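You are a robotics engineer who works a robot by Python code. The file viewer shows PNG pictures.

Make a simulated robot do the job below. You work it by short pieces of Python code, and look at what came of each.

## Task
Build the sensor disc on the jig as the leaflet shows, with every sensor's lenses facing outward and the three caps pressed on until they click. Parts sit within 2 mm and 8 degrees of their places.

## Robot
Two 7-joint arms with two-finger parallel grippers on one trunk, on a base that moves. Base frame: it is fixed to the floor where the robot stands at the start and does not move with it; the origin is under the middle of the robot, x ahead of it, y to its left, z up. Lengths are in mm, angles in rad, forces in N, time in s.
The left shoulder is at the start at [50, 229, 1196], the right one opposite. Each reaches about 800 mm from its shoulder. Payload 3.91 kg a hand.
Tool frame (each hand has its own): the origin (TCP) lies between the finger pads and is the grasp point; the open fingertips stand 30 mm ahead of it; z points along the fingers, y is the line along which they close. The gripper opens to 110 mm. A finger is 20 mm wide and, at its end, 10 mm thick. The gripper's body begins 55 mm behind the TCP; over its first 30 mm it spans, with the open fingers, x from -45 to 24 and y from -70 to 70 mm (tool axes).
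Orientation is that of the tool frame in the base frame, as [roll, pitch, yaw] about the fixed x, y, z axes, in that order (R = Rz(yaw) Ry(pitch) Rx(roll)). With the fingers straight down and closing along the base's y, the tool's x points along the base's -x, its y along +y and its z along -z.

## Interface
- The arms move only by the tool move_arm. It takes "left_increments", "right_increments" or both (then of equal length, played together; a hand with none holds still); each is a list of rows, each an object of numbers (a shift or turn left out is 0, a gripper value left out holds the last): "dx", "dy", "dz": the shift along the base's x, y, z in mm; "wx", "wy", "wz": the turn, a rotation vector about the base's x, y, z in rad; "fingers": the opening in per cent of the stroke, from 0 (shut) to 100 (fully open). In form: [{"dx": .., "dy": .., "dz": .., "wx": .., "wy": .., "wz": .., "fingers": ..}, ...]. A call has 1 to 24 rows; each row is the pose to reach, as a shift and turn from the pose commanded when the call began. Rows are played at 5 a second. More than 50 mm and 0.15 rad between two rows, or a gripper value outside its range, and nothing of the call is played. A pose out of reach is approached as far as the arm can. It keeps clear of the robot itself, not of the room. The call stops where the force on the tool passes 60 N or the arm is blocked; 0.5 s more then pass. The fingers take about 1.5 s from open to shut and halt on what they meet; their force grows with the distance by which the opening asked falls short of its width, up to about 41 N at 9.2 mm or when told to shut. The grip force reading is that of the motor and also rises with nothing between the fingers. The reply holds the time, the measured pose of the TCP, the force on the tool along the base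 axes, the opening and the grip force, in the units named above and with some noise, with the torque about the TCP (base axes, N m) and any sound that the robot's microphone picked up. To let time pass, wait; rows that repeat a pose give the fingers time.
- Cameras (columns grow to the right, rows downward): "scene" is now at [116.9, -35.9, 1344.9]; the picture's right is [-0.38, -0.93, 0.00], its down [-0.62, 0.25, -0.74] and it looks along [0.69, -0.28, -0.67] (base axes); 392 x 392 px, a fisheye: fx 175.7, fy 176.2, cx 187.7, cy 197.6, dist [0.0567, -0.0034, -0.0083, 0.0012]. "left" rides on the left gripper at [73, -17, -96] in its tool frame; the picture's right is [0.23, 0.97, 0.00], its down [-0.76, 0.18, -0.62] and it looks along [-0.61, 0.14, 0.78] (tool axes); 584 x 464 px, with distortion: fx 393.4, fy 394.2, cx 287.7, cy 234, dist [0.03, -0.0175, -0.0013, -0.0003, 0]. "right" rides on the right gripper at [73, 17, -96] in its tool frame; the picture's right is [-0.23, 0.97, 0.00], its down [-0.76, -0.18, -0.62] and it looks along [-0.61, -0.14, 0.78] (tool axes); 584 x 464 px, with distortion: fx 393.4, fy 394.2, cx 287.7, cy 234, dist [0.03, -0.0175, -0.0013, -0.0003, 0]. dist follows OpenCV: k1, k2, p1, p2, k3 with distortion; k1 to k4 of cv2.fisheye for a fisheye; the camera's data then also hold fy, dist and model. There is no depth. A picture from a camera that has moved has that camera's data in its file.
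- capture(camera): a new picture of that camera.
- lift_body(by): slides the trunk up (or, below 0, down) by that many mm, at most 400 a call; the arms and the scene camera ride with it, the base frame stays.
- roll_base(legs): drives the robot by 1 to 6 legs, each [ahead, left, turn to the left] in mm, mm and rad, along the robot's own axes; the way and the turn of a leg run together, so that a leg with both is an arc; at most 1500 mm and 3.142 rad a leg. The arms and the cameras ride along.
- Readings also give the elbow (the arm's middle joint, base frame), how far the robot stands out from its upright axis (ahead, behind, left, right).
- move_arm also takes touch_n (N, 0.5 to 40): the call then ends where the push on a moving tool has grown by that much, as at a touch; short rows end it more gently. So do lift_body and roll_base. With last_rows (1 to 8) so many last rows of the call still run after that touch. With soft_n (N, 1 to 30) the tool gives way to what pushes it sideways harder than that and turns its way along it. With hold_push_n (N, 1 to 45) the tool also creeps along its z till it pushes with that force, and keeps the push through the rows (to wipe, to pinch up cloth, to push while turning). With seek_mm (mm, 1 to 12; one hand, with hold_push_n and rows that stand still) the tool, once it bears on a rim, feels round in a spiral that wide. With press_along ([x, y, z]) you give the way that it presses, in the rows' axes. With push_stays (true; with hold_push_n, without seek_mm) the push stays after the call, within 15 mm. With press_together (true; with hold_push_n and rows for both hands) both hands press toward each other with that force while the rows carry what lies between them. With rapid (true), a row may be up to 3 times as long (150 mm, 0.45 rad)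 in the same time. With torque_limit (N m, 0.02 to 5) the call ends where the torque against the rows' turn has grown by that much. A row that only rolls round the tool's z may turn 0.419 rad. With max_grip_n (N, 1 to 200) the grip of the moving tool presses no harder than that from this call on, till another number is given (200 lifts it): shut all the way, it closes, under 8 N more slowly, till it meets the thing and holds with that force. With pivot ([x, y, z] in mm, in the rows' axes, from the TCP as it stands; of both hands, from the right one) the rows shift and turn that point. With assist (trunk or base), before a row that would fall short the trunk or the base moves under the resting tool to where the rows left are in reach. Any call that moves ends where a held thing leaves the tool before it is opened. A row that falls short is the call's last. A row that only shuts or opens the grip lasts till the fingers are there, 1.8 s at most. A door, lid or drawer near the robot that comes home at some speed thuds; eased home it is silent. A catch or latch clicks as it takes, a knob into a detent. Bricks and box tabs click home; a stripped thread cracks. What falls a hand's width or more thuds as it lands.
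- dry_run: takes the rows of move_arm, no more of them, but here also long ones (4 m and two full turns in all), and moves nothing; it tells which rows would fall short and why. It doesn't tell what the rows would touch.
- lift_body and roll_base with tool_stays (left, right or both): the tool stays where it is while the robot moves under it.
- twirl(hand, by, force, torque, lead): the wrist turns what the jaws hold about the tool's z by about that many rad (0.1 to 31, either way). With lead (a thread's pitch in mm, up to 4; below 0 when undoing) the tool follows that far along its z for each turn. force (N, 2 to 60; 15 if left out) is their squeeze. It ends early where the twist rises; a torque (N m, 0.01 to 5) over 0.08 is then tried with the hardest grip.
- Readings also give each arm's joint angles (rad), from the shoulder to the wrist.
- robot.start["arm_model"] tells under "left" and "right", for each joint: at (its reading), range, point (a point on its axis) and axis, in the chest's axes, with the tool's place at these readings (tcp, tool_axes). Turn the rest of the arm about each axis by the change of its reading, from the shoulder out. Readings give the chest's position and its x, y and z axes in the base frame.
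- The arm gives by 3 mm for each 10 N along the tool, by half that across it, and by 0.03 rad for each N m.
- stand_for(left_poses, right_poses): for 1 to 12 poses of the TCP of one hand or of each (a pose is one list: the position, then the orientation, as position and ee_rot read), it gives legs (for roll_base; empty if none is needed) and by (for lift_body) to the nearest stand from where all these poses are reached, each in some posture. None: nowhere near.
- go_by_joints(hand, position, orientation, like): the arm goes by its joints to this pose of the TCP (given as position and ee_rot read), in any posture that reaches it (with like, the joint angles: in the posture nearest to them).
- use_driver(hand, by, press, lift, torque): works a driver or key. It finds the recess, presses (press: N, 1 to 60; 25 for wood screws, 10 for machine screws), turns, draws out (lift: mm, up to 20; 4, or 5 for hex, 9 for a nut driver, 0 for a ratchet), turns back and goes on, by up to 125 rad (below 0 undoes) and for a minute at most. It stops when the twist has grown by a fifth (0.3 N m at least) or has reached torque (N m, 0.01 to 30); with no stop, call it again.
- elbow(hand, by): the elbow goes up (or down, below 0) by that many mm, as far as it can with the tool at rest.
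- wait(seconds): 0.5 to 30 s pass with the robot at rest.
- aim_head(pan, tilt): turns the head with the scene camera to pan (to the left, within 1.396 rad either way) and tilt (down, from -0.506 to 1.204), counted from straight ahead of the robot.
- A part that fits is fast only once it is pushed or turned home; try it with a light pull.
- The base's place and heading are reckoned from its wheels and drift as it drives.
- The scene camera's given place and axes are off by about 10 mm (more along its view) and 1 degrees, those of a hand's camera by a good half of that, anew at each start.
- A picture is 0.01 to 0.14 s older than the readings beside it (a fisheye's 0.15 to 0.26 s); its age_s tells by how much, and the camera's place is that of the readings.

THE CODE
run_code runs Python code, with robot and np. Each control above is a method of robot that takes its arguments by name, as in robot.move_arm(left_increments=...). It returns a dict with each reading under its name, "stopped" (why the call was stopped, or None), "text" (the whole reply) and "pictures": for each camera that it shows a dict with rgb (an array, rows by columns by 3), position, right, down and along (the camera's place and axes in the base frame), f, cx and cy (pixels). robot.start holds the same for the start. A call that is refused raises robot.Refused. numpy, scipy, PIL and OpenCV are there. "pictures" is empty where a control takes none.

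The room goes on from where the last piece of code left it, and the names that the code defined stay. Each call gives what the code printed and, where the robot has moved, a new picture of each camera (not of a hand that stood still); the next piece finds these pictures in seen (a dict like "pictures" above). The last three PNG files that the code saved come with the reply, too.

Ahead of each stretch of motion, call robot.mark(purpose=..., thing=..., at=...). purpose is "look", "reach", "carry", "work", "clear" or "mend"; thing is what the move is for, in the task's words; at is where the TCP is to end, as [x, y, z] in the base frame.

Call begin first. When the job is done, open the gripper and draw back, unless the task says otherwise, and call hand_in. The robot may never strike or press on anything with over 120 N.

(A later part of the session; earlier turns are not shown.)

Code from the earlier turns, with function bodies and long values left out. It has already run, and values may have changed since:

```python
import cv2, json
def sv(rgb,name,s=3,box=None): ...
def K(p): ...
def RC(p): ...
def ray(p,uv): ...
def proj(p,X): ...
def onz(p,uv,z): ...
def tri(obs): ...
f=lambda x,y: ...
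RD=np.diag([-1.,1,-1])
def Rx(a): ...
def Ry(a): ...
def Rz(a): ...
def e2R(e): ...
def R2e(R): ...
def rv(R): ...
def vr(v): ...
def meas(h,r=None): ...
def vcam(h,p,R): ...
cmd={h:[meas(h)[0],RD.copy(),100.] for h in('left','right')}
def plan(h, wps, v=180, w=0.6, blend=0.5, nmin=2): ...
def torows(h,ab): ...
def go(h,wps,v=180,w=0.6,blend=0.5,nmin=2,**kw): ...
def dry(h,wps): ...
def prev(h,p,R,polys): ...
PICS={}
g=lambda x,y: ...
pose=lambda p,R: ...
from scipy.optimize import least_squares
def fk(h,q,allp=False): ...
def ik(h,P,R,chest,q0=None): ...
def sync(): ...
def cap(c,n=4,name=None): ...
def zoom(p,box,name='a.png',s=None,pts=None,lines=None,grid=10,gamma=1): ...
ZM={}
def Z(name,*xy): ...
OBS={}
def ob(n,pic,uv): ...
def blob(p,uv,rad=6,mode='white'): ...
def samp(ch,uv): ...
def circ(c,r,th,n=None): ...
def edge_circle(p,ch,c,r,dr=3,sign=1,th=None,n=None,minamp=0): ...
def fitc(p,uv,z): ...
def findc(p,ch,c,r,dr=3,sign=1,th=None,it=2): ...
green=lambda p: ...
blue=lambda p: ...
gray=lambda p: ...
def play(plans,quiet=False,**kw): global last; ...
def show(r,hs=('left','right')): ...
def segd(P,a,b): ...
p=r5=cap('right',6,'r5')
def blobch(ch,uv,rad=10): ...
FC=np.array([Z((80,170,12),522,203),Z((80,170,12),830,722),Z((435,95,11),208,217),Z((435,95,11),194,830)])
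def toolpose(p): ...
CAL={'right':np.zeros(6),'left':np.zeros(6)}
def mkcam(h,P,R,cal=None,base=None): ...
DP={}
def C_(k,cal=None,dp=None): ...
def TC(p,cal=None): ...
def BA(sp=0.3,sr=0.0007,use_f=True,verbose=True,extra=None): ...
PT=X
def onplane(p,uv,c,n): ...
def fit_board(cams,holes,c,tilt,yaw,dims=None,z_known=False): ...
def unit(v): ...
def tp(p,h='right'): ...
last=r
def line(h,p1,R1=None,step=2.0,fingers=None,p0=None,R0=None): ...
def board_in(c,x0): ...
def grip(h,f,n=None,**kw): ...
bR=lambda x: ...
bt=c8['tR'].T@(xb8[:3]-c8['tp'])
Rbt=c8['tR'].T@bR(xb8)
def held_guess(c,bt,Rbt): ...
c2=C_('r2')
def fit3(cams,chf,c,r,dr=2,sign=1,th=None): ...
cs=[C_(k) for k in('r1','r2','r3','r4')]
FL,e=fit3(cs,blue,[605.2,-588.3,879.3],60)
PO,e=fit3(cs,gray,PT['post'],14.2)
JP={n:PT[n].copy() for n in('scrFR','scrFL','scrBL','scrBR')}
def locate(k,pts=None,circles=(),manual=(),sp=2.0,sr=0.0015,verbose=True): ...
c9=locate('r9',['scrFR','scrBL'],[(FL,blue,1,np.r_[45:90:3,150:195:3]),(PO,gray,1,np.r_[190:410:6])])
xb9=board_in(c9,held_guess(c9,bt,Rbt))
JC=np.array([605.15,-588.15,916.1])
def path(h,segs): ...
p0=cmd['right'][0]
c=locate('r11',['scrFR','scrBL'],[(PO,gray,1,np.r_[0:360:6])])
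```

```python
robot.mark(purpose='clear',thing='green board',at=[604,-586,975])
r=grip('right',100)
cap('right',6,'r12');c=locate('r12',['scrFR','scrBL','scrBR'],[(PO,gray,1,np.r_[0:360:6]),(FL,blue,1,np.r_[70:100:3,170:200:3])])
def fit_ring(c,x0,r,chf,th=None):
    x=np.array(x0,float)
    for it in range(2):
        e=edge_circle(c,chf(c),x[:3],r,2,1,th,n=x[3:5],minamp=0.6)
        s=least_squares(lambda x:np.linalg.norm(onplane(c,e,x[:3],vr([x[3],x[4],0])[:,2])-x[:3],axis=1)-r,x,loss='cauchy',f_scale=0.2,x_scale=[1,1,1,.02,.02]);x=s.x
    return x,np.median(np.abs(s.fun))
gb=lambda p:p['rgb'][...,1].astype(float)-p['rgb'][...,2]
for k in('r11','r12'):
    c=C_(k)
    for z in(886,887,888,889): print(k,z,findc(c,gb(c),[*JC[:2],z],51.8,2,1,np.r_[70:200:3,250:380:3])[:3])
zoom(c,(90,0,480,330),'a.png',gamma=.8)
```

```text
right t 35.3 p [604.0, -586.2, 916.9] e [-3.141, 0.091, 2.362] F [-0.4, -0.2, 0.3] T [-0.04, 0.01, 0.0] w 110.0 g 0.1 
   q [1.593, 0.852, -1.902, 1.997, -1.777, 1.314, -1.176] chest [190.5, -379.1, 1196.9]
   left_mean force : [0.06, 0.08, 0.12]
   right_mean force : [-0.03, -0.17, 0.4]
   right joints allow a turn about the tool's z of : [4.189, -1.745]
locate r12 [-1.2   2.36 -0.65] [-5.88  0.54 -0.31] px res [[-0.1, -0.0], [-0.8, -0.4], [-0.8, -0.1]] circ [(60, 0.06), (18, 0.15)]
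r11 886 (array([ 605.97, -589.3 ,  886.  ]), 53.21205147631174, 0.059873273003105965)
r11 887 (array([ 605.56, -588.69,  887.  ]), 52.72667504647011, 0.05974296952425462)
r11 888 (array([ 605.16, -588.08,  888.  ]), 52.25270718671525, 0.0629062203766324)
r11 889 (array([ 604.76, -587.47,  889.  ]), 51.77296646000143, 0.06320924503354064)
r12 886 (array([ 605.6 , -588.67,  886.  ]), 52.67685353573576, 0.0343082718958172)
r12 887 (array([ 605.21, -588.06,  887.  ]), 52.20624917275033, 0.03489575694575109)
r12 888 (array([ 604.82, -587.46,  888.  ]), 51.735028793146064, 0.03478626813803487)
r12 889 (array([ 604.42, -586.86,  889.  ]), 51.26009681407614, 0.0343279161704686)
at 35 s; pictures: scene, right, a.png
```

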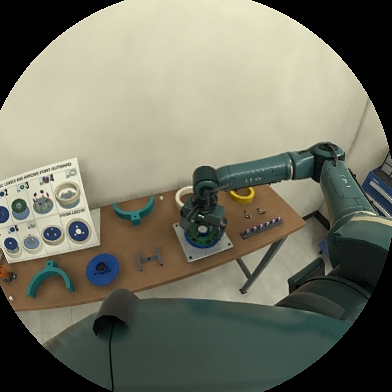

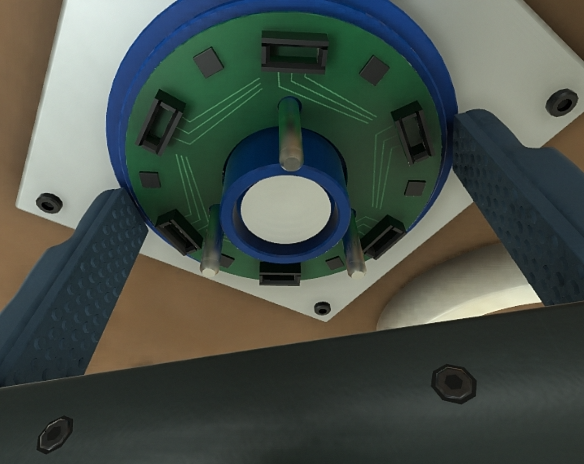

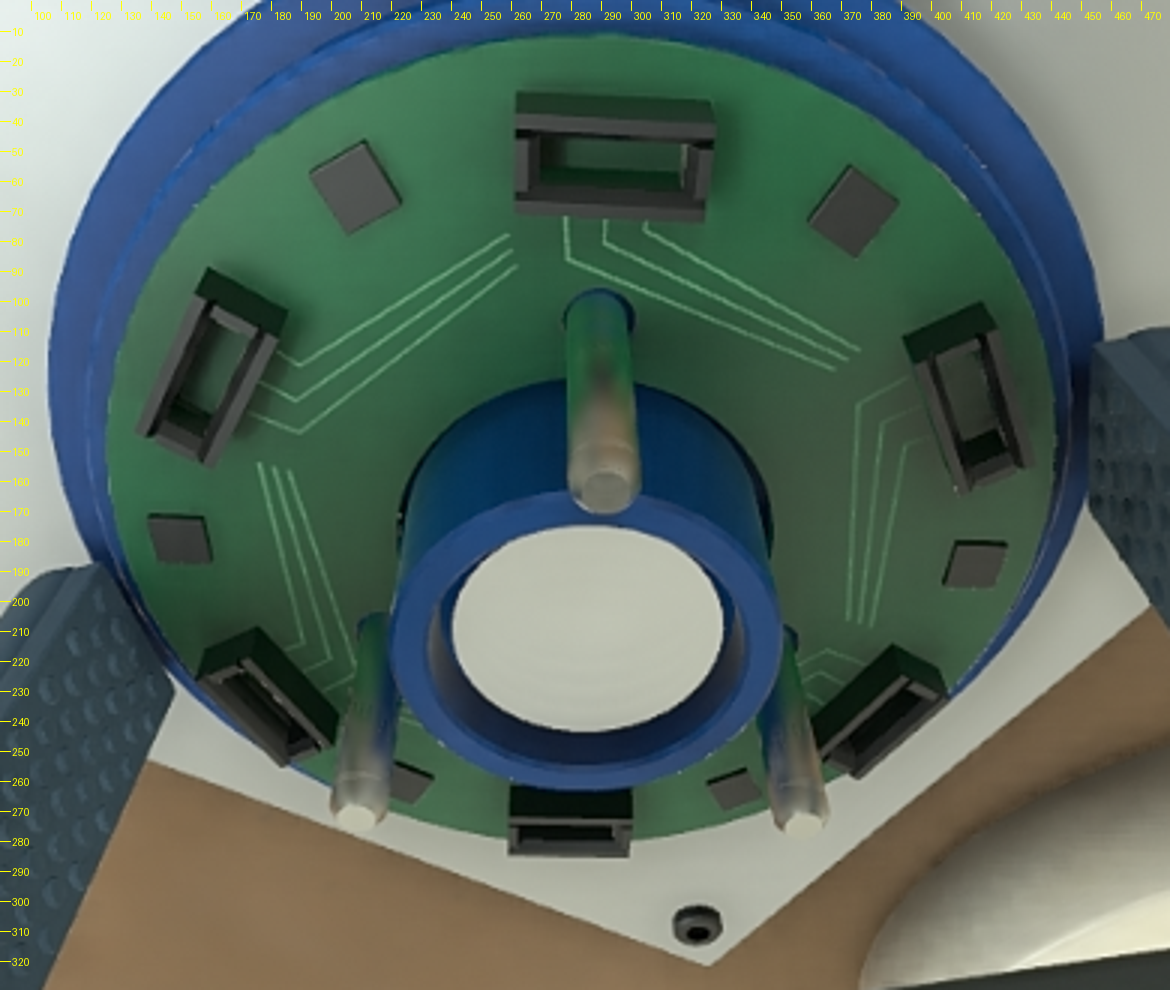

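```python
A=(90,0,3);c=C_('r12')
cor=[(120,1,1,(515,113)),(120,1,-1,(717,122)),(120,0,1,(515,214)),(120,0,-1,(704,223)),
(180,1,-1,(196,296)),(180,0,-1,(287,342)),(180,0,1,(210,466)),(180,1,1,(137,432)),
(60,0,1,(914,367)),(60,1,1,(999,332)),(60,1,-1,(1033,465)),(60,0,-1,(961,493)),
(300,1,-1,(509,855)),(300,1,1,(629,857)),(300,0,-1,(508,817)),(300,0,1,(632,819))]
def res(x):
    return np.concatenate([proj(c,x[:3]+Rz(a+x[3])@[x[4+o],s*x[6],0])-Z(A,*uv) for a,o,s,uv in cor])
s=least_squares(res,[605,-588,893,-1,38,46,8.5]);print(s.x,np.abs(s.fun).max());SK=s.x
for uv in[(540,140),(681,145),(541,192),(680,198)]: print(Rz(-119)@(onz(c,Z(A,*uv),SK[2]-1)-SK[:3]))
print(Rz(-119)@(onz(c,Z(A,517,92),888.4)-SK[:3]))
zoom(c,(250,20,340,85),'a.png',gamma=.5)
c1=C_('r1');SP=np.array([onz(c1,OBS['s%d'%i]['r1'],883.65) for i in range(6)]);print(SP)
zoom(C_('r2'),(0,85,110,150),'b.png',gamma=.7)
ch=np.array(last['chest position']);qn=last['right_joint angles']
for i in range(6): q,e=ik('right',SP[i]+[0,0,25],RD,ch,qn);print(i,q,round(e,1))
for a in range(0,360,60): q,e=ik('right',SK[:3]+Rz(a)@[42,0,35],RD,ch,qn);print(a,q,round(e,1))
```

```text
[ 1188.35 -1477.75  -499.42    -1.12   566.61   681.46   118.24] 2.419465401178769
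[654.17  89.15  -1.  ]
[656.55 -80.35  -1.  ]
[594.15  86.61  -1.  ]
[594.95 -85.66  -1.  ]
[1108.7    86.91 1387.82]
[[ 553.45 -739.4   883.65]
 [ 552.98 -770.36  883.65]
 [ 552.34 -801.2   883.65]
 [ 551.86 -832.13  883.65]
 [ 551.23 -862.96  883.65]
 [ 550.76 -893.66  883.65]]
0 [ 1.61  1.36 -1.95  2.04 -1.72  1.26 -2.44] 0.0
1 [ 1.6   1.42 -1.94  1.99 -1.71  1.26 -2.55] 0.0
2 [ 1.6   1.47 -1.93  1.93 -1.69  1.26 -2.66] 0.0
3 [ 1.6   1.51 -1.92  1.86 -1.67  1.26 -2.77] 0.0
4 [ 1.59  1.54 -1.91  1.79 -1.64  1.26 -2.88] 0.0
5 [ 1.59  1.55 -1.9   1.7  -1.61  1.26 -2.99] 0.0
0 [ 0.61  0.47 -2.56  0.13 -2.86 -0.11 -1.  ] 1330.6
60 [ 0.6   0.46 -2.57  0.13 -2.86 -0.11 -0.99] 1305.8
120 [ 0.58  0.46 -2.56  0.13 -2.86 -0.11 -0.99] 1286.5
180 [ 0.57  0.48 -2.57  0.13 -2.85 -0.11 -1.  ] 1292.2
240 [ 0.58  0.49 -2.57  0.13 -2.86 -0.11 -1.01] 1317.1
300 [ 0.6   0.49 -2.56  0.13 -2.86 -0.11 -1.01] 1336.2
at 35 s; pictures: a.png, b.png
```

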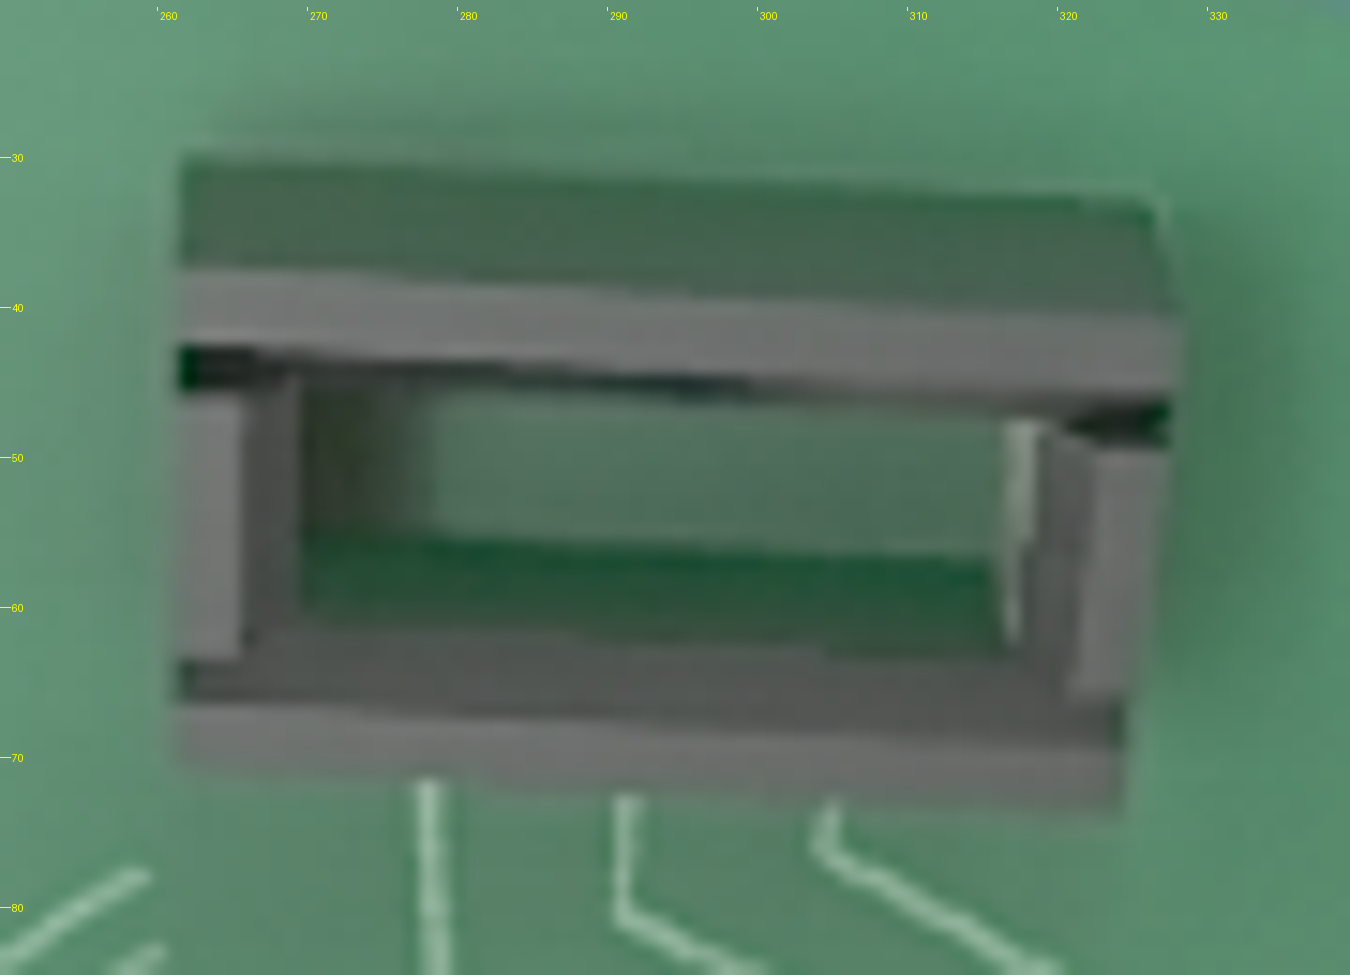

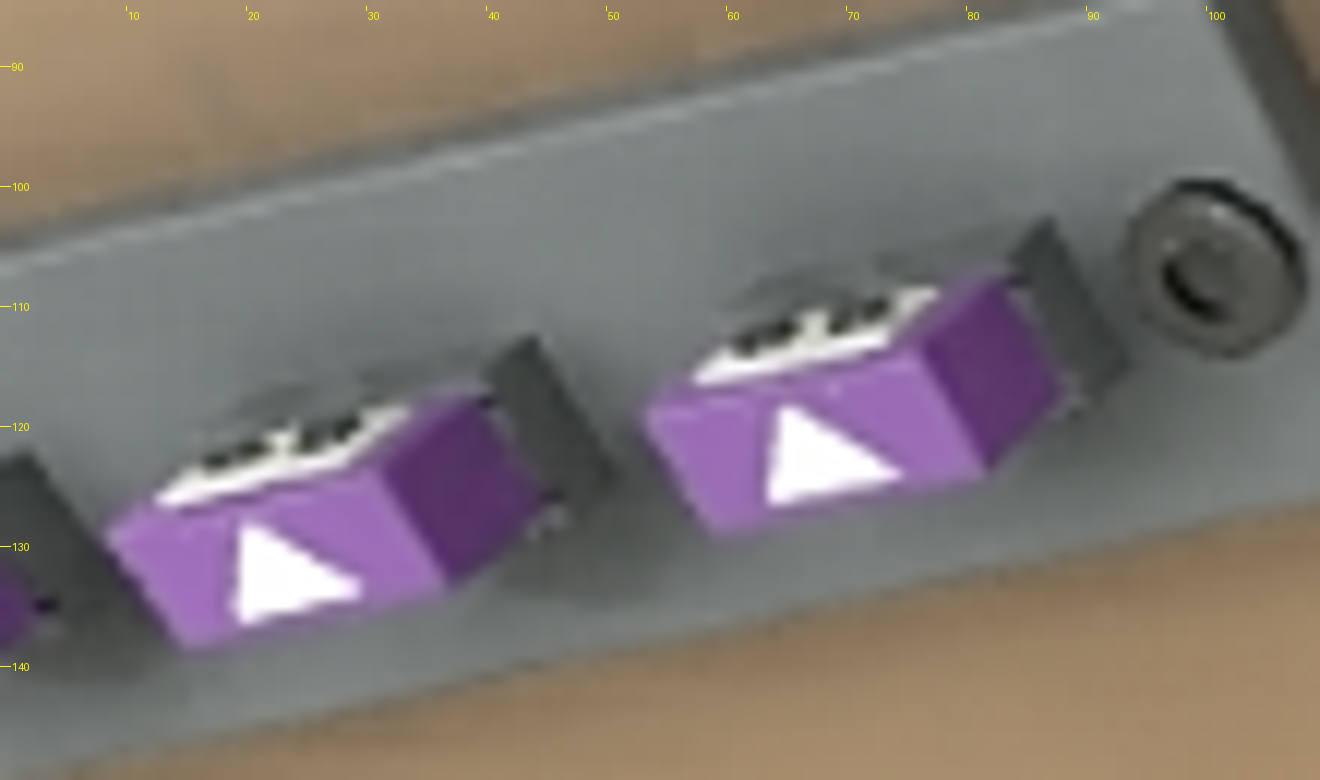

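```python
def res(x):
    o=[proj(c,x[:3]+Rz(a+x[3])@[x[4+o],s*x[6],0])-Z((90,0,3),*uv) for a,o,s,uv in cor]
    return np.concatenate(o+[(x[:2]-[604.85,-587.55])*10])
c=C_('r12');s=least_squares(res,[605,-588,893,-1,38,46,8.5]);print(s.x,np.abs(s.fun).max());SK=s.x
A=(250,20,15)
for uv in[(300,375),(1030,420),(300,625),(1015,655)]: print(Rz(-119)@(onz(c,Z(A,*uv),SK[2]-1)-SK[:3]))
print(Rz(-119)@(onz(c,Z(A,180,158),888.4)-SK[:3]))
RS=Rz(-1)@RD
robot.mark(purpose='reach',thing='sensor 1',at=[553.5,-739.4,906.5])
p0=cmd['right'][0];ph=SP[0]+[-0.8,0,41]
r=go('right',[(p0+[0,0,52],None,100),(ph+[15,50,45],RS,19),(ph+[0,0,20],RS,19),(ph,RS,19)],v=130)
cap('right',6,'r13');c=C_('r13');zoom(c,(150,60,450,260),'a.png',pts=proj(c,SP),gamma=.7)
```

```text
[ 604.89 -587.52  894.09   -1.14   39.25   47.21    8.19] 2.5178833875032183
[45.41  6.15 -1.  ]
[45.28 -6.11 -1.  ]
[41.4   6.07 -1.  ]
[41.47 -6.27 -1.  ]
[47.25  8.28 -5.69]
right t 38.4 p [551.3, -738.0, 925.9] e [-3.136, 0.0, 3.123] F [-0.6, -0.5, 0.2] T [-0.03, -0.02, 0.01] w 45.4 g 0.1 
   q [1.6, 1.384, -1.887, 2.066, -1.709, 1.321, -2.423] chest [190.5, -379.1, 1196.9]
   right joints allow a turn about the tool's z of : [5.411, -0.524]
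at 39 s; pictures: scene, right, a.png
```

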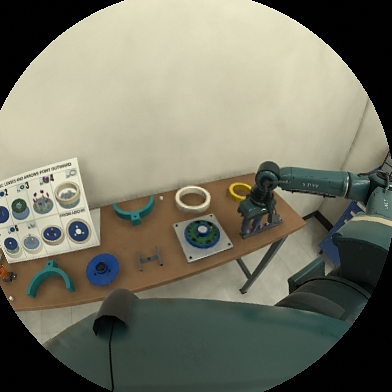

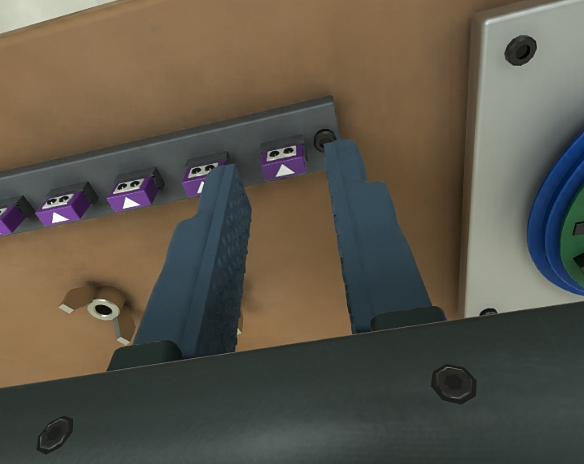

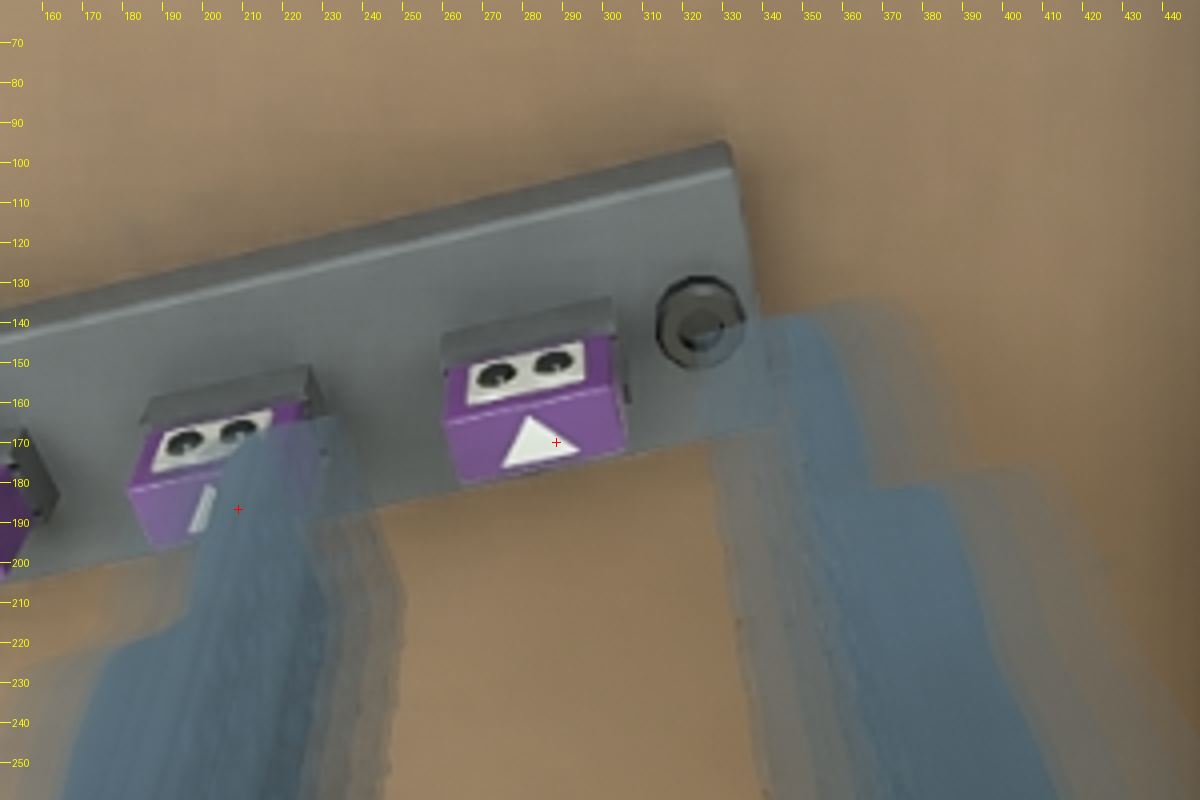

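```python
r=robot.wait(seconds=0.5);last=r;show(r,['right'])
cap('right',6,'r13');c=C_('r13');zoom(c,(225,125,345,215),'a.png',gamma=.7);print(ZM['a.png'])
```

```text
right t 39.6 p [551.3, -738.0, 925.7] e [-3.136, 0.0, 3.123] F [0.3, -0.2, -0.1] T [0.0, 0.0, 0.04] w 21.3 g 0.0 
   q [1.6, 1.384, -1.887, 2.066, -1.709, 1.321, -2.423] chest [190.5, -379.1, 1196.9]
   left_mean force : [0.27, -0.39, 0.14]
   right_mean force : [-0.3, -0.17, -0.09]
(225, 125, 11)
at 40 s; pictures: scene, right, a.png
```

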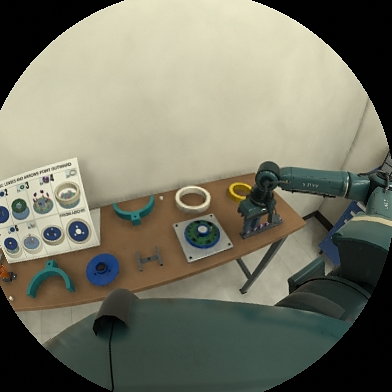

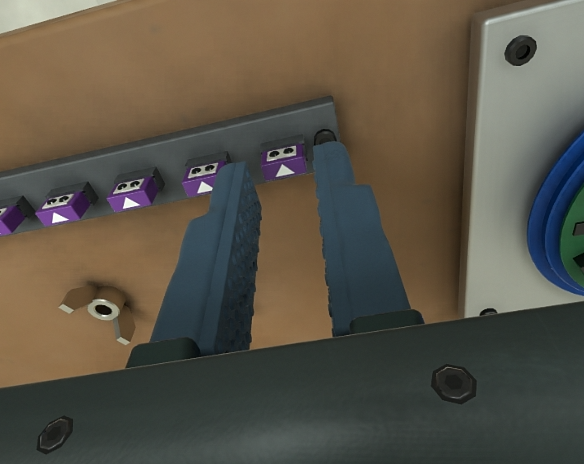

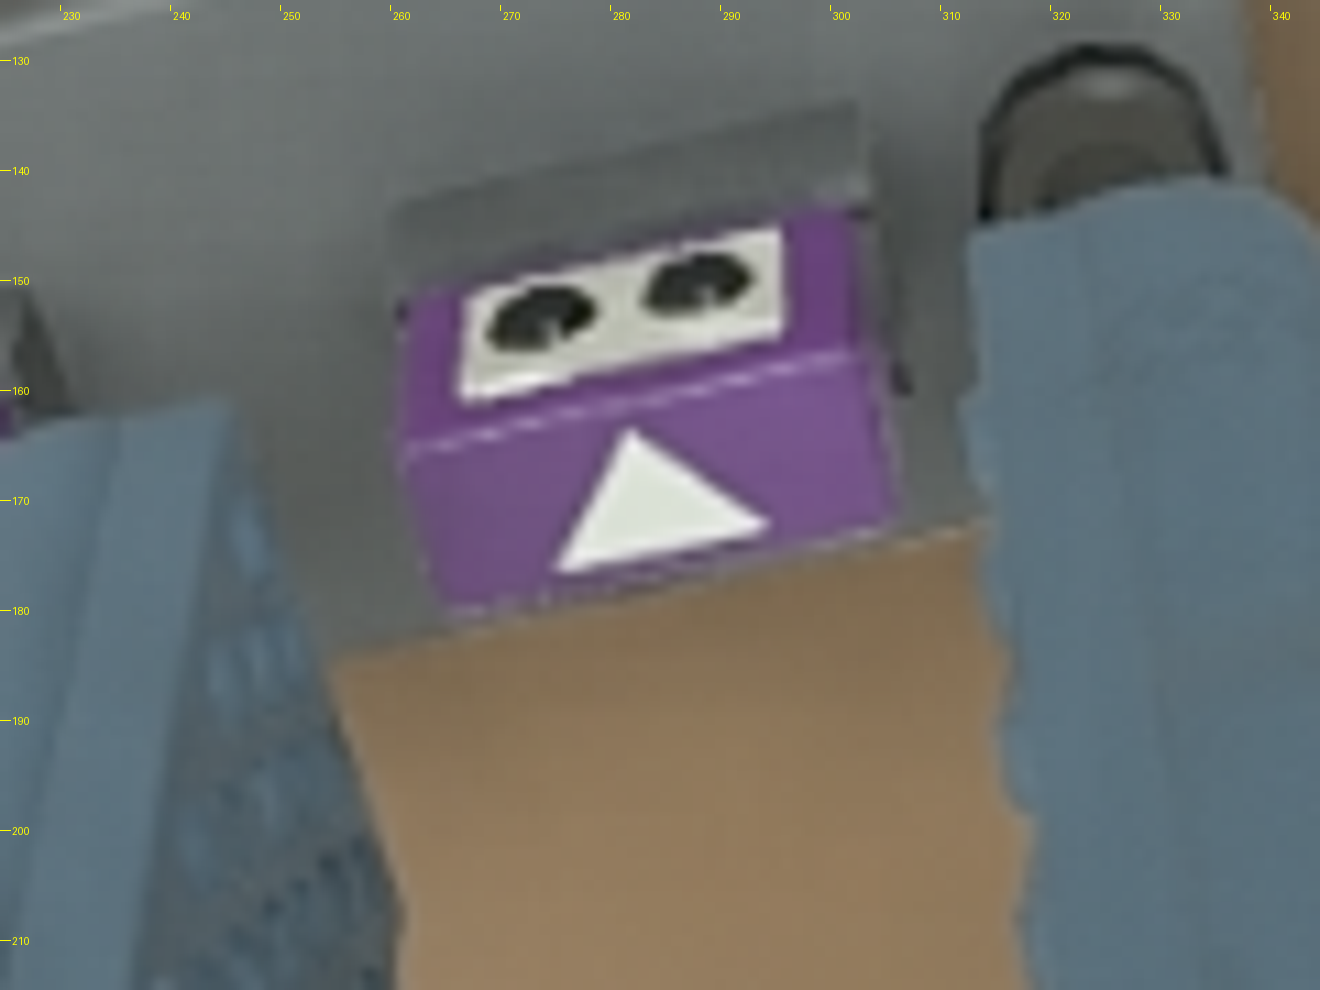

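```python
A=(225,125,11)
print('tips',onz(TC(PICS['r13']),Z(A,227,398,968,235),30))
c=C_('r13')
man=[(SP[i],blob(c,uv,12)) for i,uv in((0,(284,171)),(2,(129,204)),(3,(58,219)))]
c=locate('r13',['scrFR'],[(FL,blue,1,np.r_[225:300:3])],manual=man)
zt=883.65
top=onz(c,Z(A,400,457,863,352,902,522,438,619),zt);ct=top.mean(0);print('centre',ct,'\n',(top-ct)@Rz(179))
print('tri',(onz(c,Z(A,630,424,553,575,773,523),zt)-ct)@Rz(179))
n=Rz(179)[:,0];hw=np.abs(((top-ct)@Rz(179))[:,0]).mean()
print('front',(onplane(c,Z(A,467,295,780,225,783,333,460,406,541,318,697,284,412,300,848,205),ct+hw*n,n)-ct)@Rz(179))
print('in tool',c['tR'].T@(ct-c['tp']),rv(c['tR']@RS.T)*1000)
```

```text
tips [[  9.56 -11.49  30.  ]
 [  9.61  11.18  30.  ]]
locate r13 [-0.    1.97  0.5 ] [ 1.18 -0.7  -0.28] px res [[-0.3, -0.2], [0.1, -0.2], [-0.1, -0.1], [-1.3, 0.6]] circ [(22, 0.06)]
centre [ 552.72 -739.22  883.65] 
 [[ 3.07  7.77  0.  ]
 [ 3.26 -7.99  0.  ]
 [-3.17 -7.97  0.  ]
 [-3.16  8.19  0.  ]]
tri [[ 2.49  0.04  0.  ]
 [-2.41  3.94  0.  ]
 [-2.2  -3.74  0.  ]]
front [[  3.16   5.89 -10.79]
 [  3.16  -5.37 -10.87]
 [  3.16  -5.34  -2.75]
 [  3.16   5.79  -2.53]
 [  3.16   3.12  -7.75]
 [  3.16  -2.4   -7.74]
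 [  3.16   7.92 -11.35]
 [  3.16  -7.79 -11.26]]
in tool [-2.24 -1.32 41.15] [-5.21 -0.36 -3.29]
at 40 s; pictures: none, as the robot has not moved
```

```python
FC2=Z((225,125,11),227,398,968,235)
def res(x):
    cal=np.r_[x[:3],CAL['right'][3:]];fw,e=x[3:];t=TC(r5,cal)
    return np.r_[(proj(t,[[fw,-55.05-e,30],[-fw,-55.05-e,30],[fw,55.05+e,30],[-fw,55.05+e,30]])-FC).ravel(),(proj(t,[[fw,-10.65-e,30],[fw,10.65+e,30]])-FC2).ravel()]
s=least_squares(res,[*CAL['right'][:3],10,0.7]);print(s.x,s.fun)
dsh=RD@(s.x[:3]-CAL['right'][:3]);CAL['right'][:3]=s.x[:3];print(dsh)
for D in(PT,JP):
    for n in D: D[n]=D[n]+dsh
SP+=dsh;SK[:3]+=dsh;FL[:3]+=dsh;PO[:3]+=dsh;JC=JC+dsh;ZT=SP[0][2]
c=C_('r13');ct=onz(c,blob(c,(284,171),12),ZT)+Rz(179)@[0.72,0,0];st=c['tR'].T@(ct-c['tp']);print(st)
p0=cmd['right'][0];d=RS@(st-[0,0,22.5]);print(d)
r=play({'right':path('right',[(p0+[d[0],d[1],-6],3.5),(p0+d,4.5)])},touch_n=4)
cap('right',4,'r14');c=C_('r14');man=[(SP[i],blob(c,proj(C_('r14',None,DP['r13']),SP[i]),13)) for i in(0,2,3)]
c=locate('r14',['scrFR'],[],manual=man);ct=onz(c,man[0][1],ZT)+Rz(179)@[0.72,0,0];st=c['tR'].T@(ct-c['tp']);print(st)
if not r['stopped'] and abs(st[1])<1.5 and abs(st[0])<2.5: r=grip('right',0,20)
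```

```text
[-6.22 -1.14  6.57  9.85  0.84] [ 0.18  0.08 -0.4   0.58  0.05  0.27 -0.32 -0.28  0.21 -0.37  0.23 -0.22]
[-1.    0.28  1.72]
[-1.33 -1.13 39.43]
[  1.31  -1.15 -16.93]
right t 41.0 p [554.5, -742.2, 906.3] e [-3.136, 0.0, 3.123] F [0.6, -0.6, -0.3] T [0.04, -0.02, 0.03] w 21.3 g 0.0 
   q [1.611, 1.361, -1.958, 2.035, -1.728, 1.26, -2.426] chest [190.2, -379.5, 1196.4]
   right joints allow a turn about the tool's z of : [5.411, -0.524]
locate r14 [-1.57  1.37 -0.61] [-0.29 -0.05 -0.93] px res [[0.2, -0.2], [0.0, -0.1], [-0.2, 0.1], [-0.0, 0.1]] circ []
[ 1.56  1.32 21.76]
right t 41.8 p [554.5, -741.7, 906.5] e [-3.14, 0.001, 3.123] F [1.1, 2.5, 0.7] T [0.09, -0.03, -0.01] w 15.4 g 19.4 
   q [1.609, 1.363, -1.957, 2.035, -1.726, 1.258, -2.428] chest [190.2, -379.4, 1196.4]
   left_mean force : [-0.07, 0.01, -0.17]
   right_mean force : [-0.01, 0.9, 0.11]
   right joints allow a turn about the tool's z of : [5.411, -0.524]
at 42 s; pictures: scene, right
```

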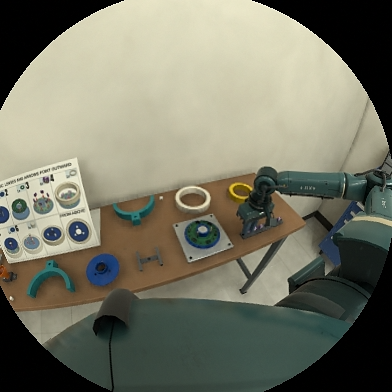

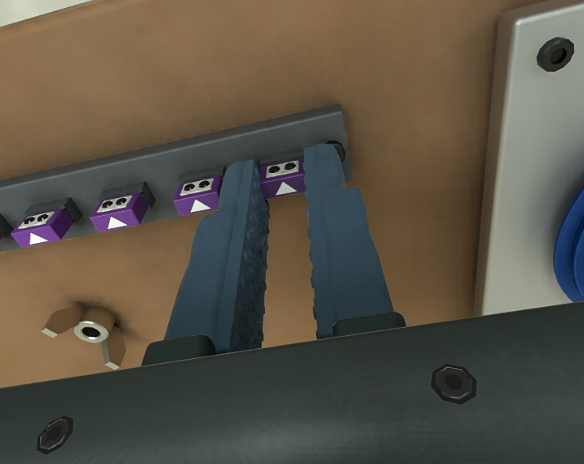

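```python
def rack_locate(k,idx,scr=True,guess=None):
    c=C_(k,None,guess if guess is not None else np.array([-0.7,1.3,0,0,0,0]));man=[]
    for i in idx:
        uv=proj(c,SP[i])
        if 15<uv[0]<570 and 15<uv[1]<300: man.append((SP[i],blob(c,blob(c,uv,13),13)))
    uv=proj(c,JP['scrFR']);scr=scr and 20<uv[0]<564 and 20<uv[1]<280
    return locate(k,['scrFR'] if scr else [],[],manual=man,sp=1.0)
def sens_in_rack(c,i):
    uv=blob(c,blob(c,proj(c,SP[i]),14),14);ct=onz(c,uv,ZT)+Rz(179)@[0.72,0,0];st=c['tR'].T@(ct-c['tp']);print('sensor in tool',st,uv);return st,uv
cap('right',4,'r15');c=rack_locate('r15',[1,2,3]);st,uv0=sens_in_rack(c,0);Rst=c['tR'].T@Rz(179)
RSK=(SK[4]+SK[5])/2+0.08
def sock(a): return SK[:3]+Rz(a+SK[3])@[RSK,0,0]
a=180;Rt=Rz(a+SK[3])@Rst.T;Pt=sock(a)+[0,0,22]-Rt@st;print(Pt)
robot.mark(purpose='carry',thing='sensor 1',at=[float(Pt[0]),float(Pt[1]),float(Pt[2]-10)])
p0=cmd['right'][0]
ab=path('right',[(p0+[0,0,4],4),(p0+[0,0,12],8)]);sv_=cmd['right'][:];cmd['right'][0]=p0+[0,0,12]
ab+=plan('right',[(p0+[0,10,45],None),(Pt+[0,-12,18],Rt),(Pt+[0,0,8],Rt)],v=120)+line('right',Pt,Rt,4,p0=Pt+[0,0,8],R0=Rt);cmd['right']=sv_
r=play({'right':ab})
cap('right',6,'r16');c=C_('r16');print(blob(c,uv0,14))
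zoom(c,(225,110,345,210),'a.png',gamma=.6);print(ZM['a.png'])
```

```text
locate r15 [-0.08  0.71  0.36] [-0.29 -0.04 -1.07] px res [[0.3, -0.0], [0.1, -0.2], [-0.4, 0.1], [-0.0, 0.1]] circ []
sensor in tool [ 1.47 -0.09 22.02] [284.75 188.89]
[ 562.06 -586.3   939.83]
right t 44.7 p [561.6, -586.5, 938.8] e [-3.139, 0.0, 3.121] F [0.4, -0.6, -0.4] T [0.02, 0.02, 0.02] w 15.4 g 19.2 
   q [1.639, 0.951, -1.881, 2.136, -1.677, 1.337, -1.93] chest [190.6, -379.1, 1195.1]
   right joints allow a turn about the tool's z of : [4.887, -1.047]
[284.82 188.86]
(225, 110, 11)
at 45 s; pictures: scene, right, a.png
```

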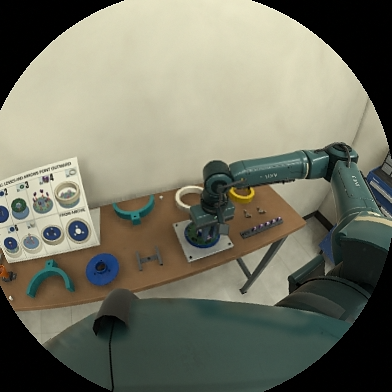

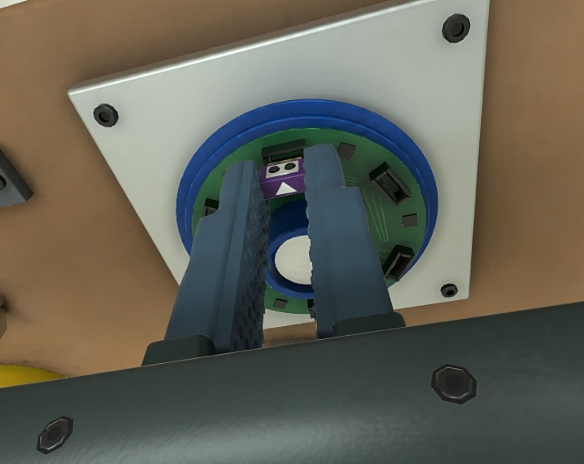

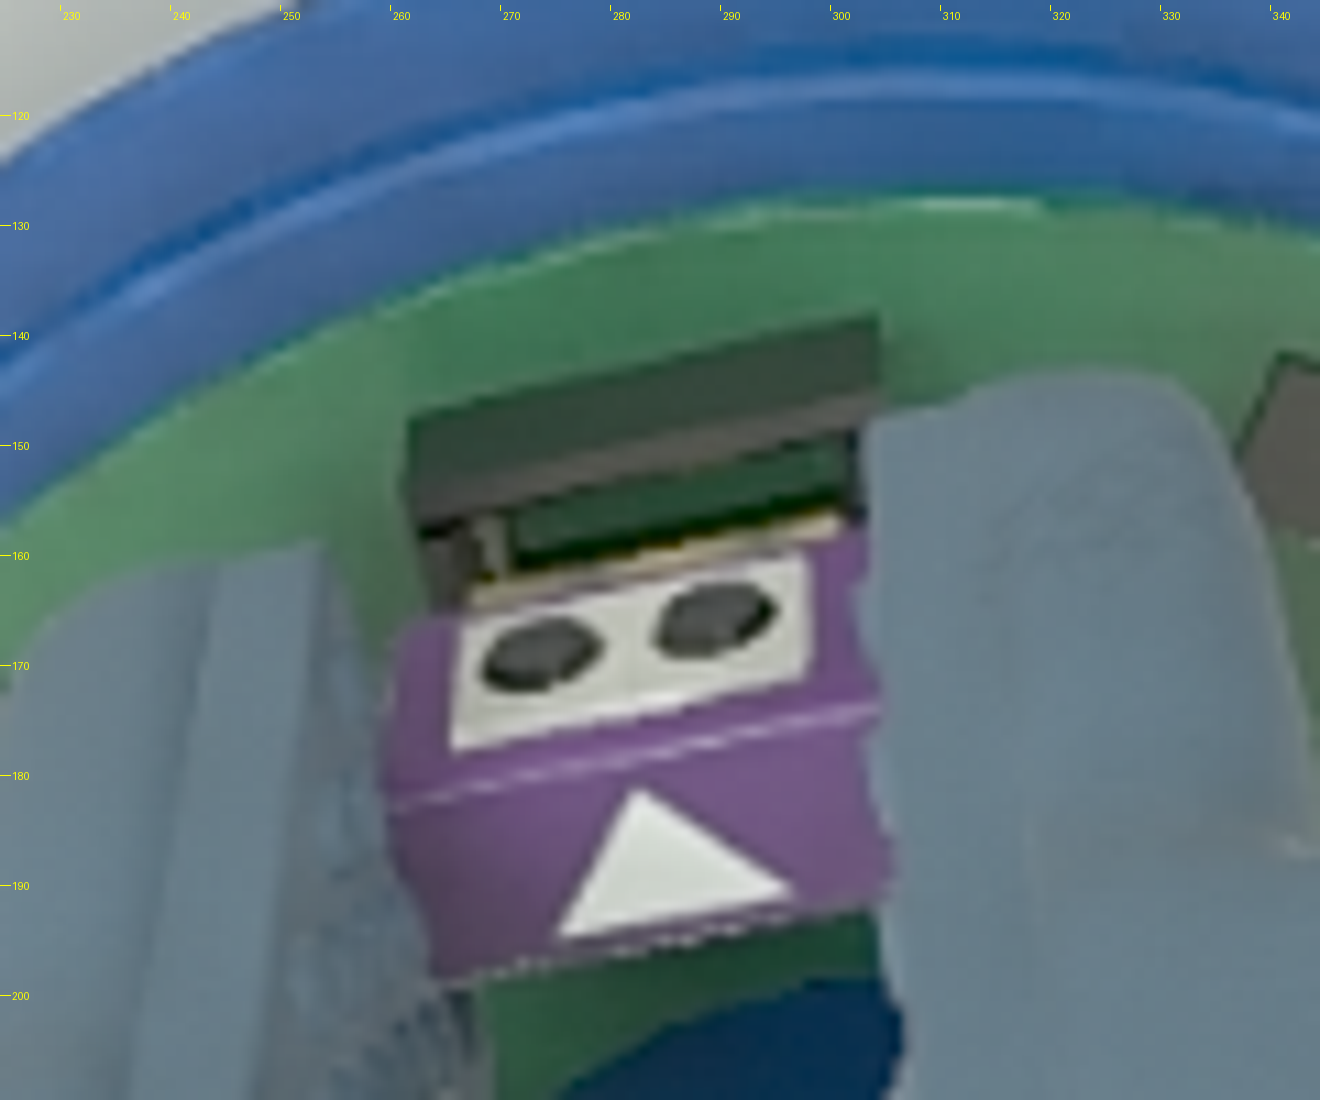

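```python
def fmask(p,w,extra=True):
    # pixels hidden by the gripper (and by what it holds)
    t=TC(p);m=np.zeros(p['rgb'].shape[:2],np.uint8)
    for s in(-1,1):
        for (z0,z1,t0,t1) in((31,8,11.5,11.5),(10,-55,17,22)):
            P=[[x,s*(w/2-0.5+y),z] for x in(-11.5,11.5) for z,tt in((z0,t0),(z1,t1)) for y in(0,tt)]
            cv2.fillConvexPoly(m,cv2.convexHull(proj(t,P).astype(np.int32)),1)
    if extra: cv2.fillConvexPoly(m,cv2.convexHull(proj(t,[[x,y,z] for x in(-7,7) for y in(-w/2,w/2) for z in(20,36)]).astype(np.int32)),1)
    cv2.fillPoly(m,[np.array([(0,380),(584,295),(584,464),(0,464)] if p['cam']=='right' else [(0,245),(584,335),(584,464),(0,464)])],1)
    return cv2.dilate(m,np.ones((9,9),np.uint8))
def vis(m,uv,mg=4):
    u,v=int(uv[0]),int(uv[1]);return mg<=u<584-mg and mg<=v<464-mg and not m[max(v-mg,0):v+mg+1,max(u-mg,0):u+mg+1].any()
def jig_locate(k,w,flange=True,post=True,extra=True):
    p=PICS[k];m=fmask(p,w,extra);DP.pop(k,None);c=C_(k)
    scr=[n for n in JP if vis(m,proj(c,JP[n]),14) and np.linalg.norm(onz(c,proj(c,JP[n]),900)[:2]-JC[:2])>66]
    circles=[]
    if flange:
        az=np.degrees(np.arctan2(*(c['position']-JC)[1::-1]));far=np.linalg.norm((c['position']-JC)[:2])
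        th=np.array([t for t in np.arange(-180,180,6.)+az if (abs(t-az)<85 or far<40) and vis(m,proj(c,circ(FL[:3],FL[3],np.radians([t]))),6)])
        if len(th)>2: circles.append((FL,blue,1,th))
    if post:
        th=np.array([t for t in np.arange(0,360,10.) if vis(m,proj(c,circ(PO[:3],PO[3],np.radians([t]))),2)])
        if len(th)>2: circles.append((PO,gray,1,th))
    return locate(k,scr,circles),m
def sock_lines(c,a,S=None):
    S=SK if S is None else S;R=Rz(a+S[3]);f=lambda r,t,z:S[:3]+R@[r,t,z]
    return [proj(c,[f(S[4],-S[6],0),f(S[5],-S[6],0),f(S[5],S[6],0),f(S[4],S[6],0),f(S[4],-S[6],0)]),proj(c,[f(S[5],-S[6],0),f(S[5],-S[6],-5.7),f(S[5],S[6],-5.7),f(S[5],S[6],0)])]
def sens_lines(c,P,R):
    f=lambda *x:P+R@np.array(x)
    return [proj(c,[f(3.15,-8,0),f(3.15,8,0),f(-3.15,8,0),f(-3.15,-8,0),f(3.15,-8,0),f(3.15,-8,-11.3),f(3.15,8,-11.3),f(3.15,8,0)])]
c,m=jig_locate('r16',15.4);Ps=c['tp']+c['tR']@st;Rs_=c['tR']@Rst
print('offset (radial,tang,z)',Rz(a+SK[3]).T@(Ps-sock(a)),np.degrees(rv(Rs_@Rz(a+SK[3]).T)))
A=(225,110,11)
for hw in(1.2,1.6,2): print('plug',hw,(onplane(c,Z(A,468,585,838,512),Ps+Rs_[:,0]*hw,Rs_[:,0])-Ps)@Rs_)
zoom(c,(190,110,430,290),'a.png',gamma=.6,lines=sock_lines(c,180)+sock_lines(c,120)+sock_lines(c,60)+sens_lines(c,Ps,Rs_))
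```

```text
locate r16 [-1.24  1.73  0.14] [-0.48 -0.1   1.23] px res [[-0.3, -0.0], [-1.0, 0.2], [0.2, -0.2]] circ [(27, 0.11), (11, 0.05)]
offset (radial,tang,z) [ 0.82  0.12 21.15] [-0.18  0.03  0.07]
plug 1.2 [[  1.2    6.17 -17.31]
 [  1.2   -6.3  -16.83]]
plug 1.6 [[  1.6    6.03 -16.51]
 [  1.6   -6.36 -16.04]]
plug 2 [[  2.     5.89 -15.71]
 [  2.    -6.42 -15.24]]
at 45 s; pictures: a.png
```

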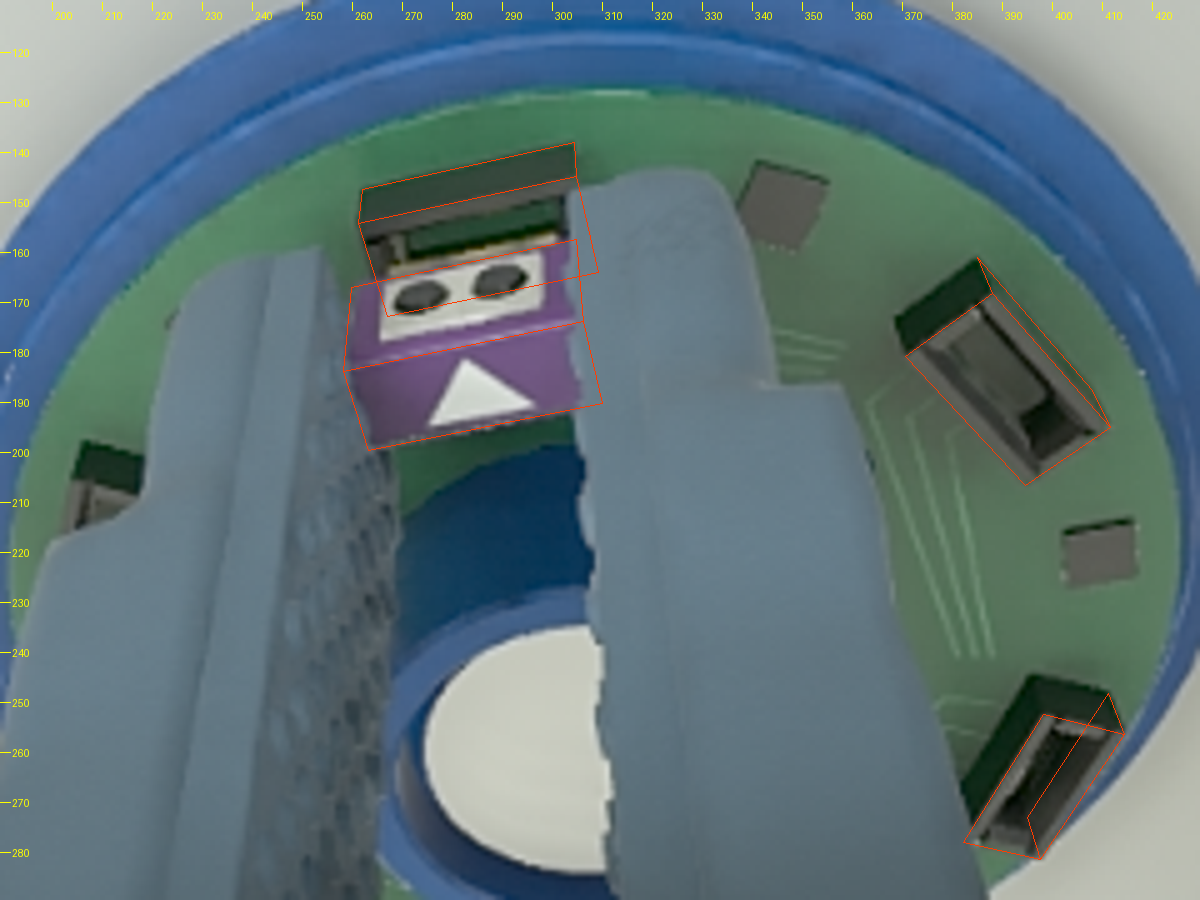

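```python
def sens_off(k,a,w=15.4,draw=True):
    c,m=jig_locate(k,w);uv=blob(c,uv0,14);Ps=c['tp']+c['tR']@st;Rs_=c['tR']@Rst
    o=Rz(a+SK[3]).T@(Ps-sock(a));print('offset (radial,tang,z)',o,'rot',np.degrees(rv(Rs_@Rz(a+SK[3]).T)),'slip px',uv-uv0)
    if draw: zoom(c,(220,115,350,215),'a.png',s=7,gamma=.6,lines=sock_lines(c,a)+sens_lines(c,Ps,Rs_))
    return Ps-sock(a),Rs_@Rz(a+SK[3]).T
def insert(d,tn=8,zend=8.5):
    p0=cmd['right'][0];pa=p0-[d[0],d[1],max(d[2]-18.5,0.5)];pb=p0-[d[0],d[1],d[2]-zend]
    return play({'right':path('right',[(pa,1.5),(pb,1.5)])},touch_n=tn)
r=insert(Ps-sock(a))
cap('right',6,'r17');d,dR=sens_off('r17',180)
```

```text
right t 46.8 p [562.2, -585.8, 927.8] e [-3.138, 0.002, 3.121] F [0.5, -0.6, 2.9] T [-0.08, -0.04, 0.01] w 15.4 g 19.4 
   q [1.613, 0.942, -1.892, 2.126, -1.707, 1.318, -1.925] chest [190.4, -379.0, 1195.2]
   right joints allow a turn about the tool's z of : [4.887, -1.047]
locate r17 [-1.48  0.7   0.14] [-0.28 -0.46  0.22] px res [[-0.3, -0.2], [-0.7, 0.2]] circ [(28, 0.08), (8, 0.18)]
offset (radial,tang,z) [ 0.23 -0.47  9.77] rot [-0.25 -0.15  0.07] slip px [ 0.07 -0.02]
at 47 s; pictures: scene, right, a.png
```

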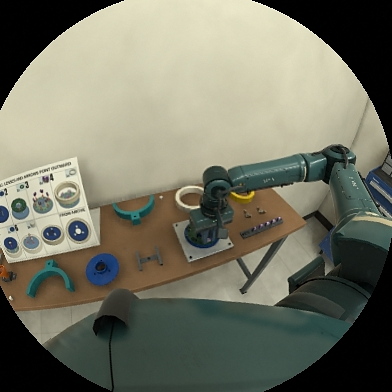

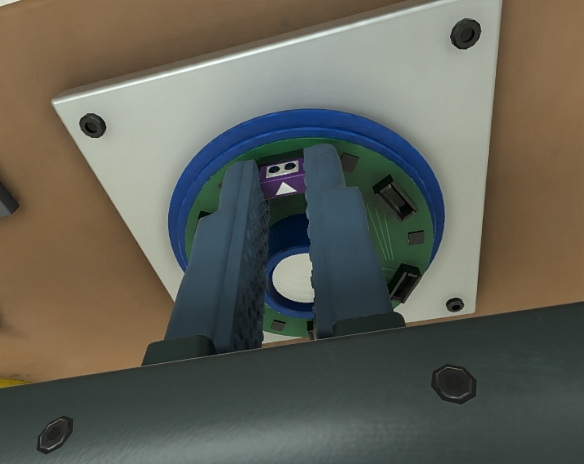

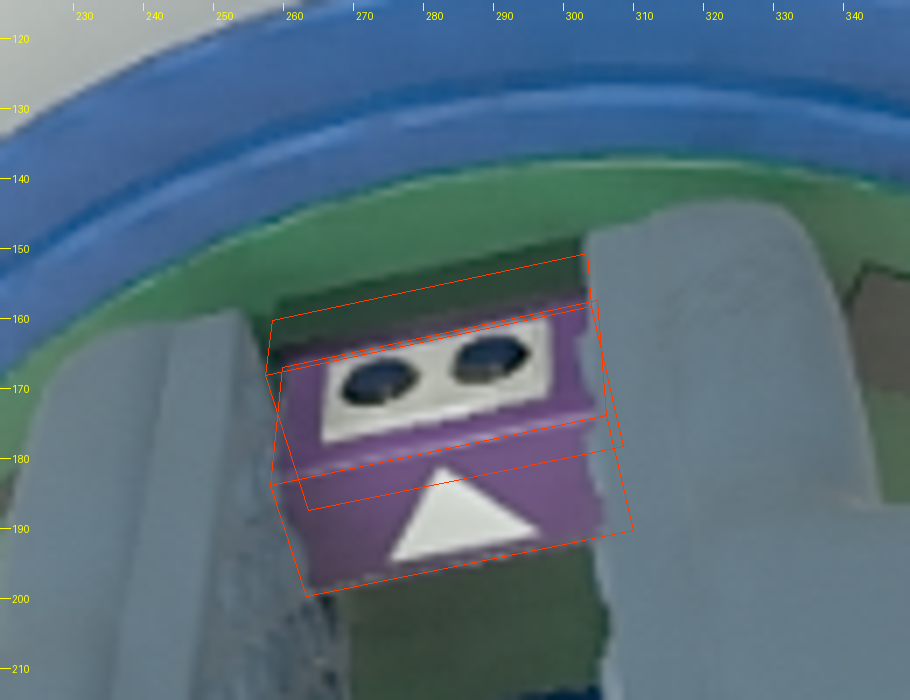

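```python
def board_pose(k,w,extra=True):
    c=C_(k);m=fmask(PICS[k],w,extra);c0=np.r_[SK[:2],SK[2]-6.2]
    th=np.array([t for t in np.arange(0,360,3.) if vis(m,proj(c,circ(c0,51.8,np.radians([t]))),2)])
    x=np.r_[c0,0,0]
    for it in range(3):
        e=edge_circle(c,gb(c),x[:3],51.8,3 if it==0 else 1.5,1,th,n=x[3:5],minamp=0.6)
        s=least_squares(lambda x:np.r_[np.linalg.norm(onplane(c,e,x[:3],vr([x[3],x[4],0])[:,2])-x[:3],axis=1)-51.8,(x[:2]-c0[:2])*0.3],x,loss='cauchy',f_scale=0.2,x_scale=[1,1,1,.02,.02]);x=s.x
    print(k,'board',x[:3]-c0,np.degrees(x[3:]),len(e),np.median(np.abs(s.fun)));return x
board_pose('r16',15.4);board_pose('r17',15.4)
zoom(C_('r17'),(245,130,325,205),'a.png',gamma=.45)
print(last['text'])
```

```text
r16 board [ 0.07  0.01 -0.48] [ 0.41 -0.4 ] 47 0.024489310080006987
r17 board [-0.    0.17  0.19] [ 0.78 -3.29] 35 0.03848292323670677
t: 46.8
left_position: [480.1, -0.4, 1127.3]
left_ee_rot: [-3.139, -0.001, -3.14]
left_contact_force: [0.2, 0.3, -0.5]
left_torque: [-0.02, 0.03, 0.0]
left_grip_width: 110.0
left_grip_force: 0.0
left_joint angles: [2.464, 1.59, -1.983, 2.213, -1.278, 1.958, -2.456]
left_elbow: [253.3, 158.7, 1197.8]
right_position: [562.2, -585.8, 927.8]
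right_ee_rot: [-3.138, 0.002, 3.121]
right_contact_force: [0.5, -0.6, 2.9]
right_torque: [-0.08, -0.04, 0.01]
right_grip_width: 15.4
right_grip_force: 19.4
right_joint angles: [1.613, 0.942, -1.892, 2.126, -1.707, 1.318, -1.925]
right_elbow: [438.6, -850.1, 1198.1]
right joints allow a turn about the tool's z of: [4.887, -1.047]
trunk travel left (down, up): [-416.0, 87.0]
robot x, y, heading: [188.2, -378.3, -0.002]
stands out: [417.0, 295.0, 601.0, 534.0]
chest position: [190.4, -379.0, 1195.2]
chest axes: [[1.0, -0.0002, 0.0001], [0.0002, 1.0, 0.0], [-0.0001, 0.0, 1.0]]
head pan, tilt: [-0.387, 0.737]
at 47 s; pictures: a.png
```

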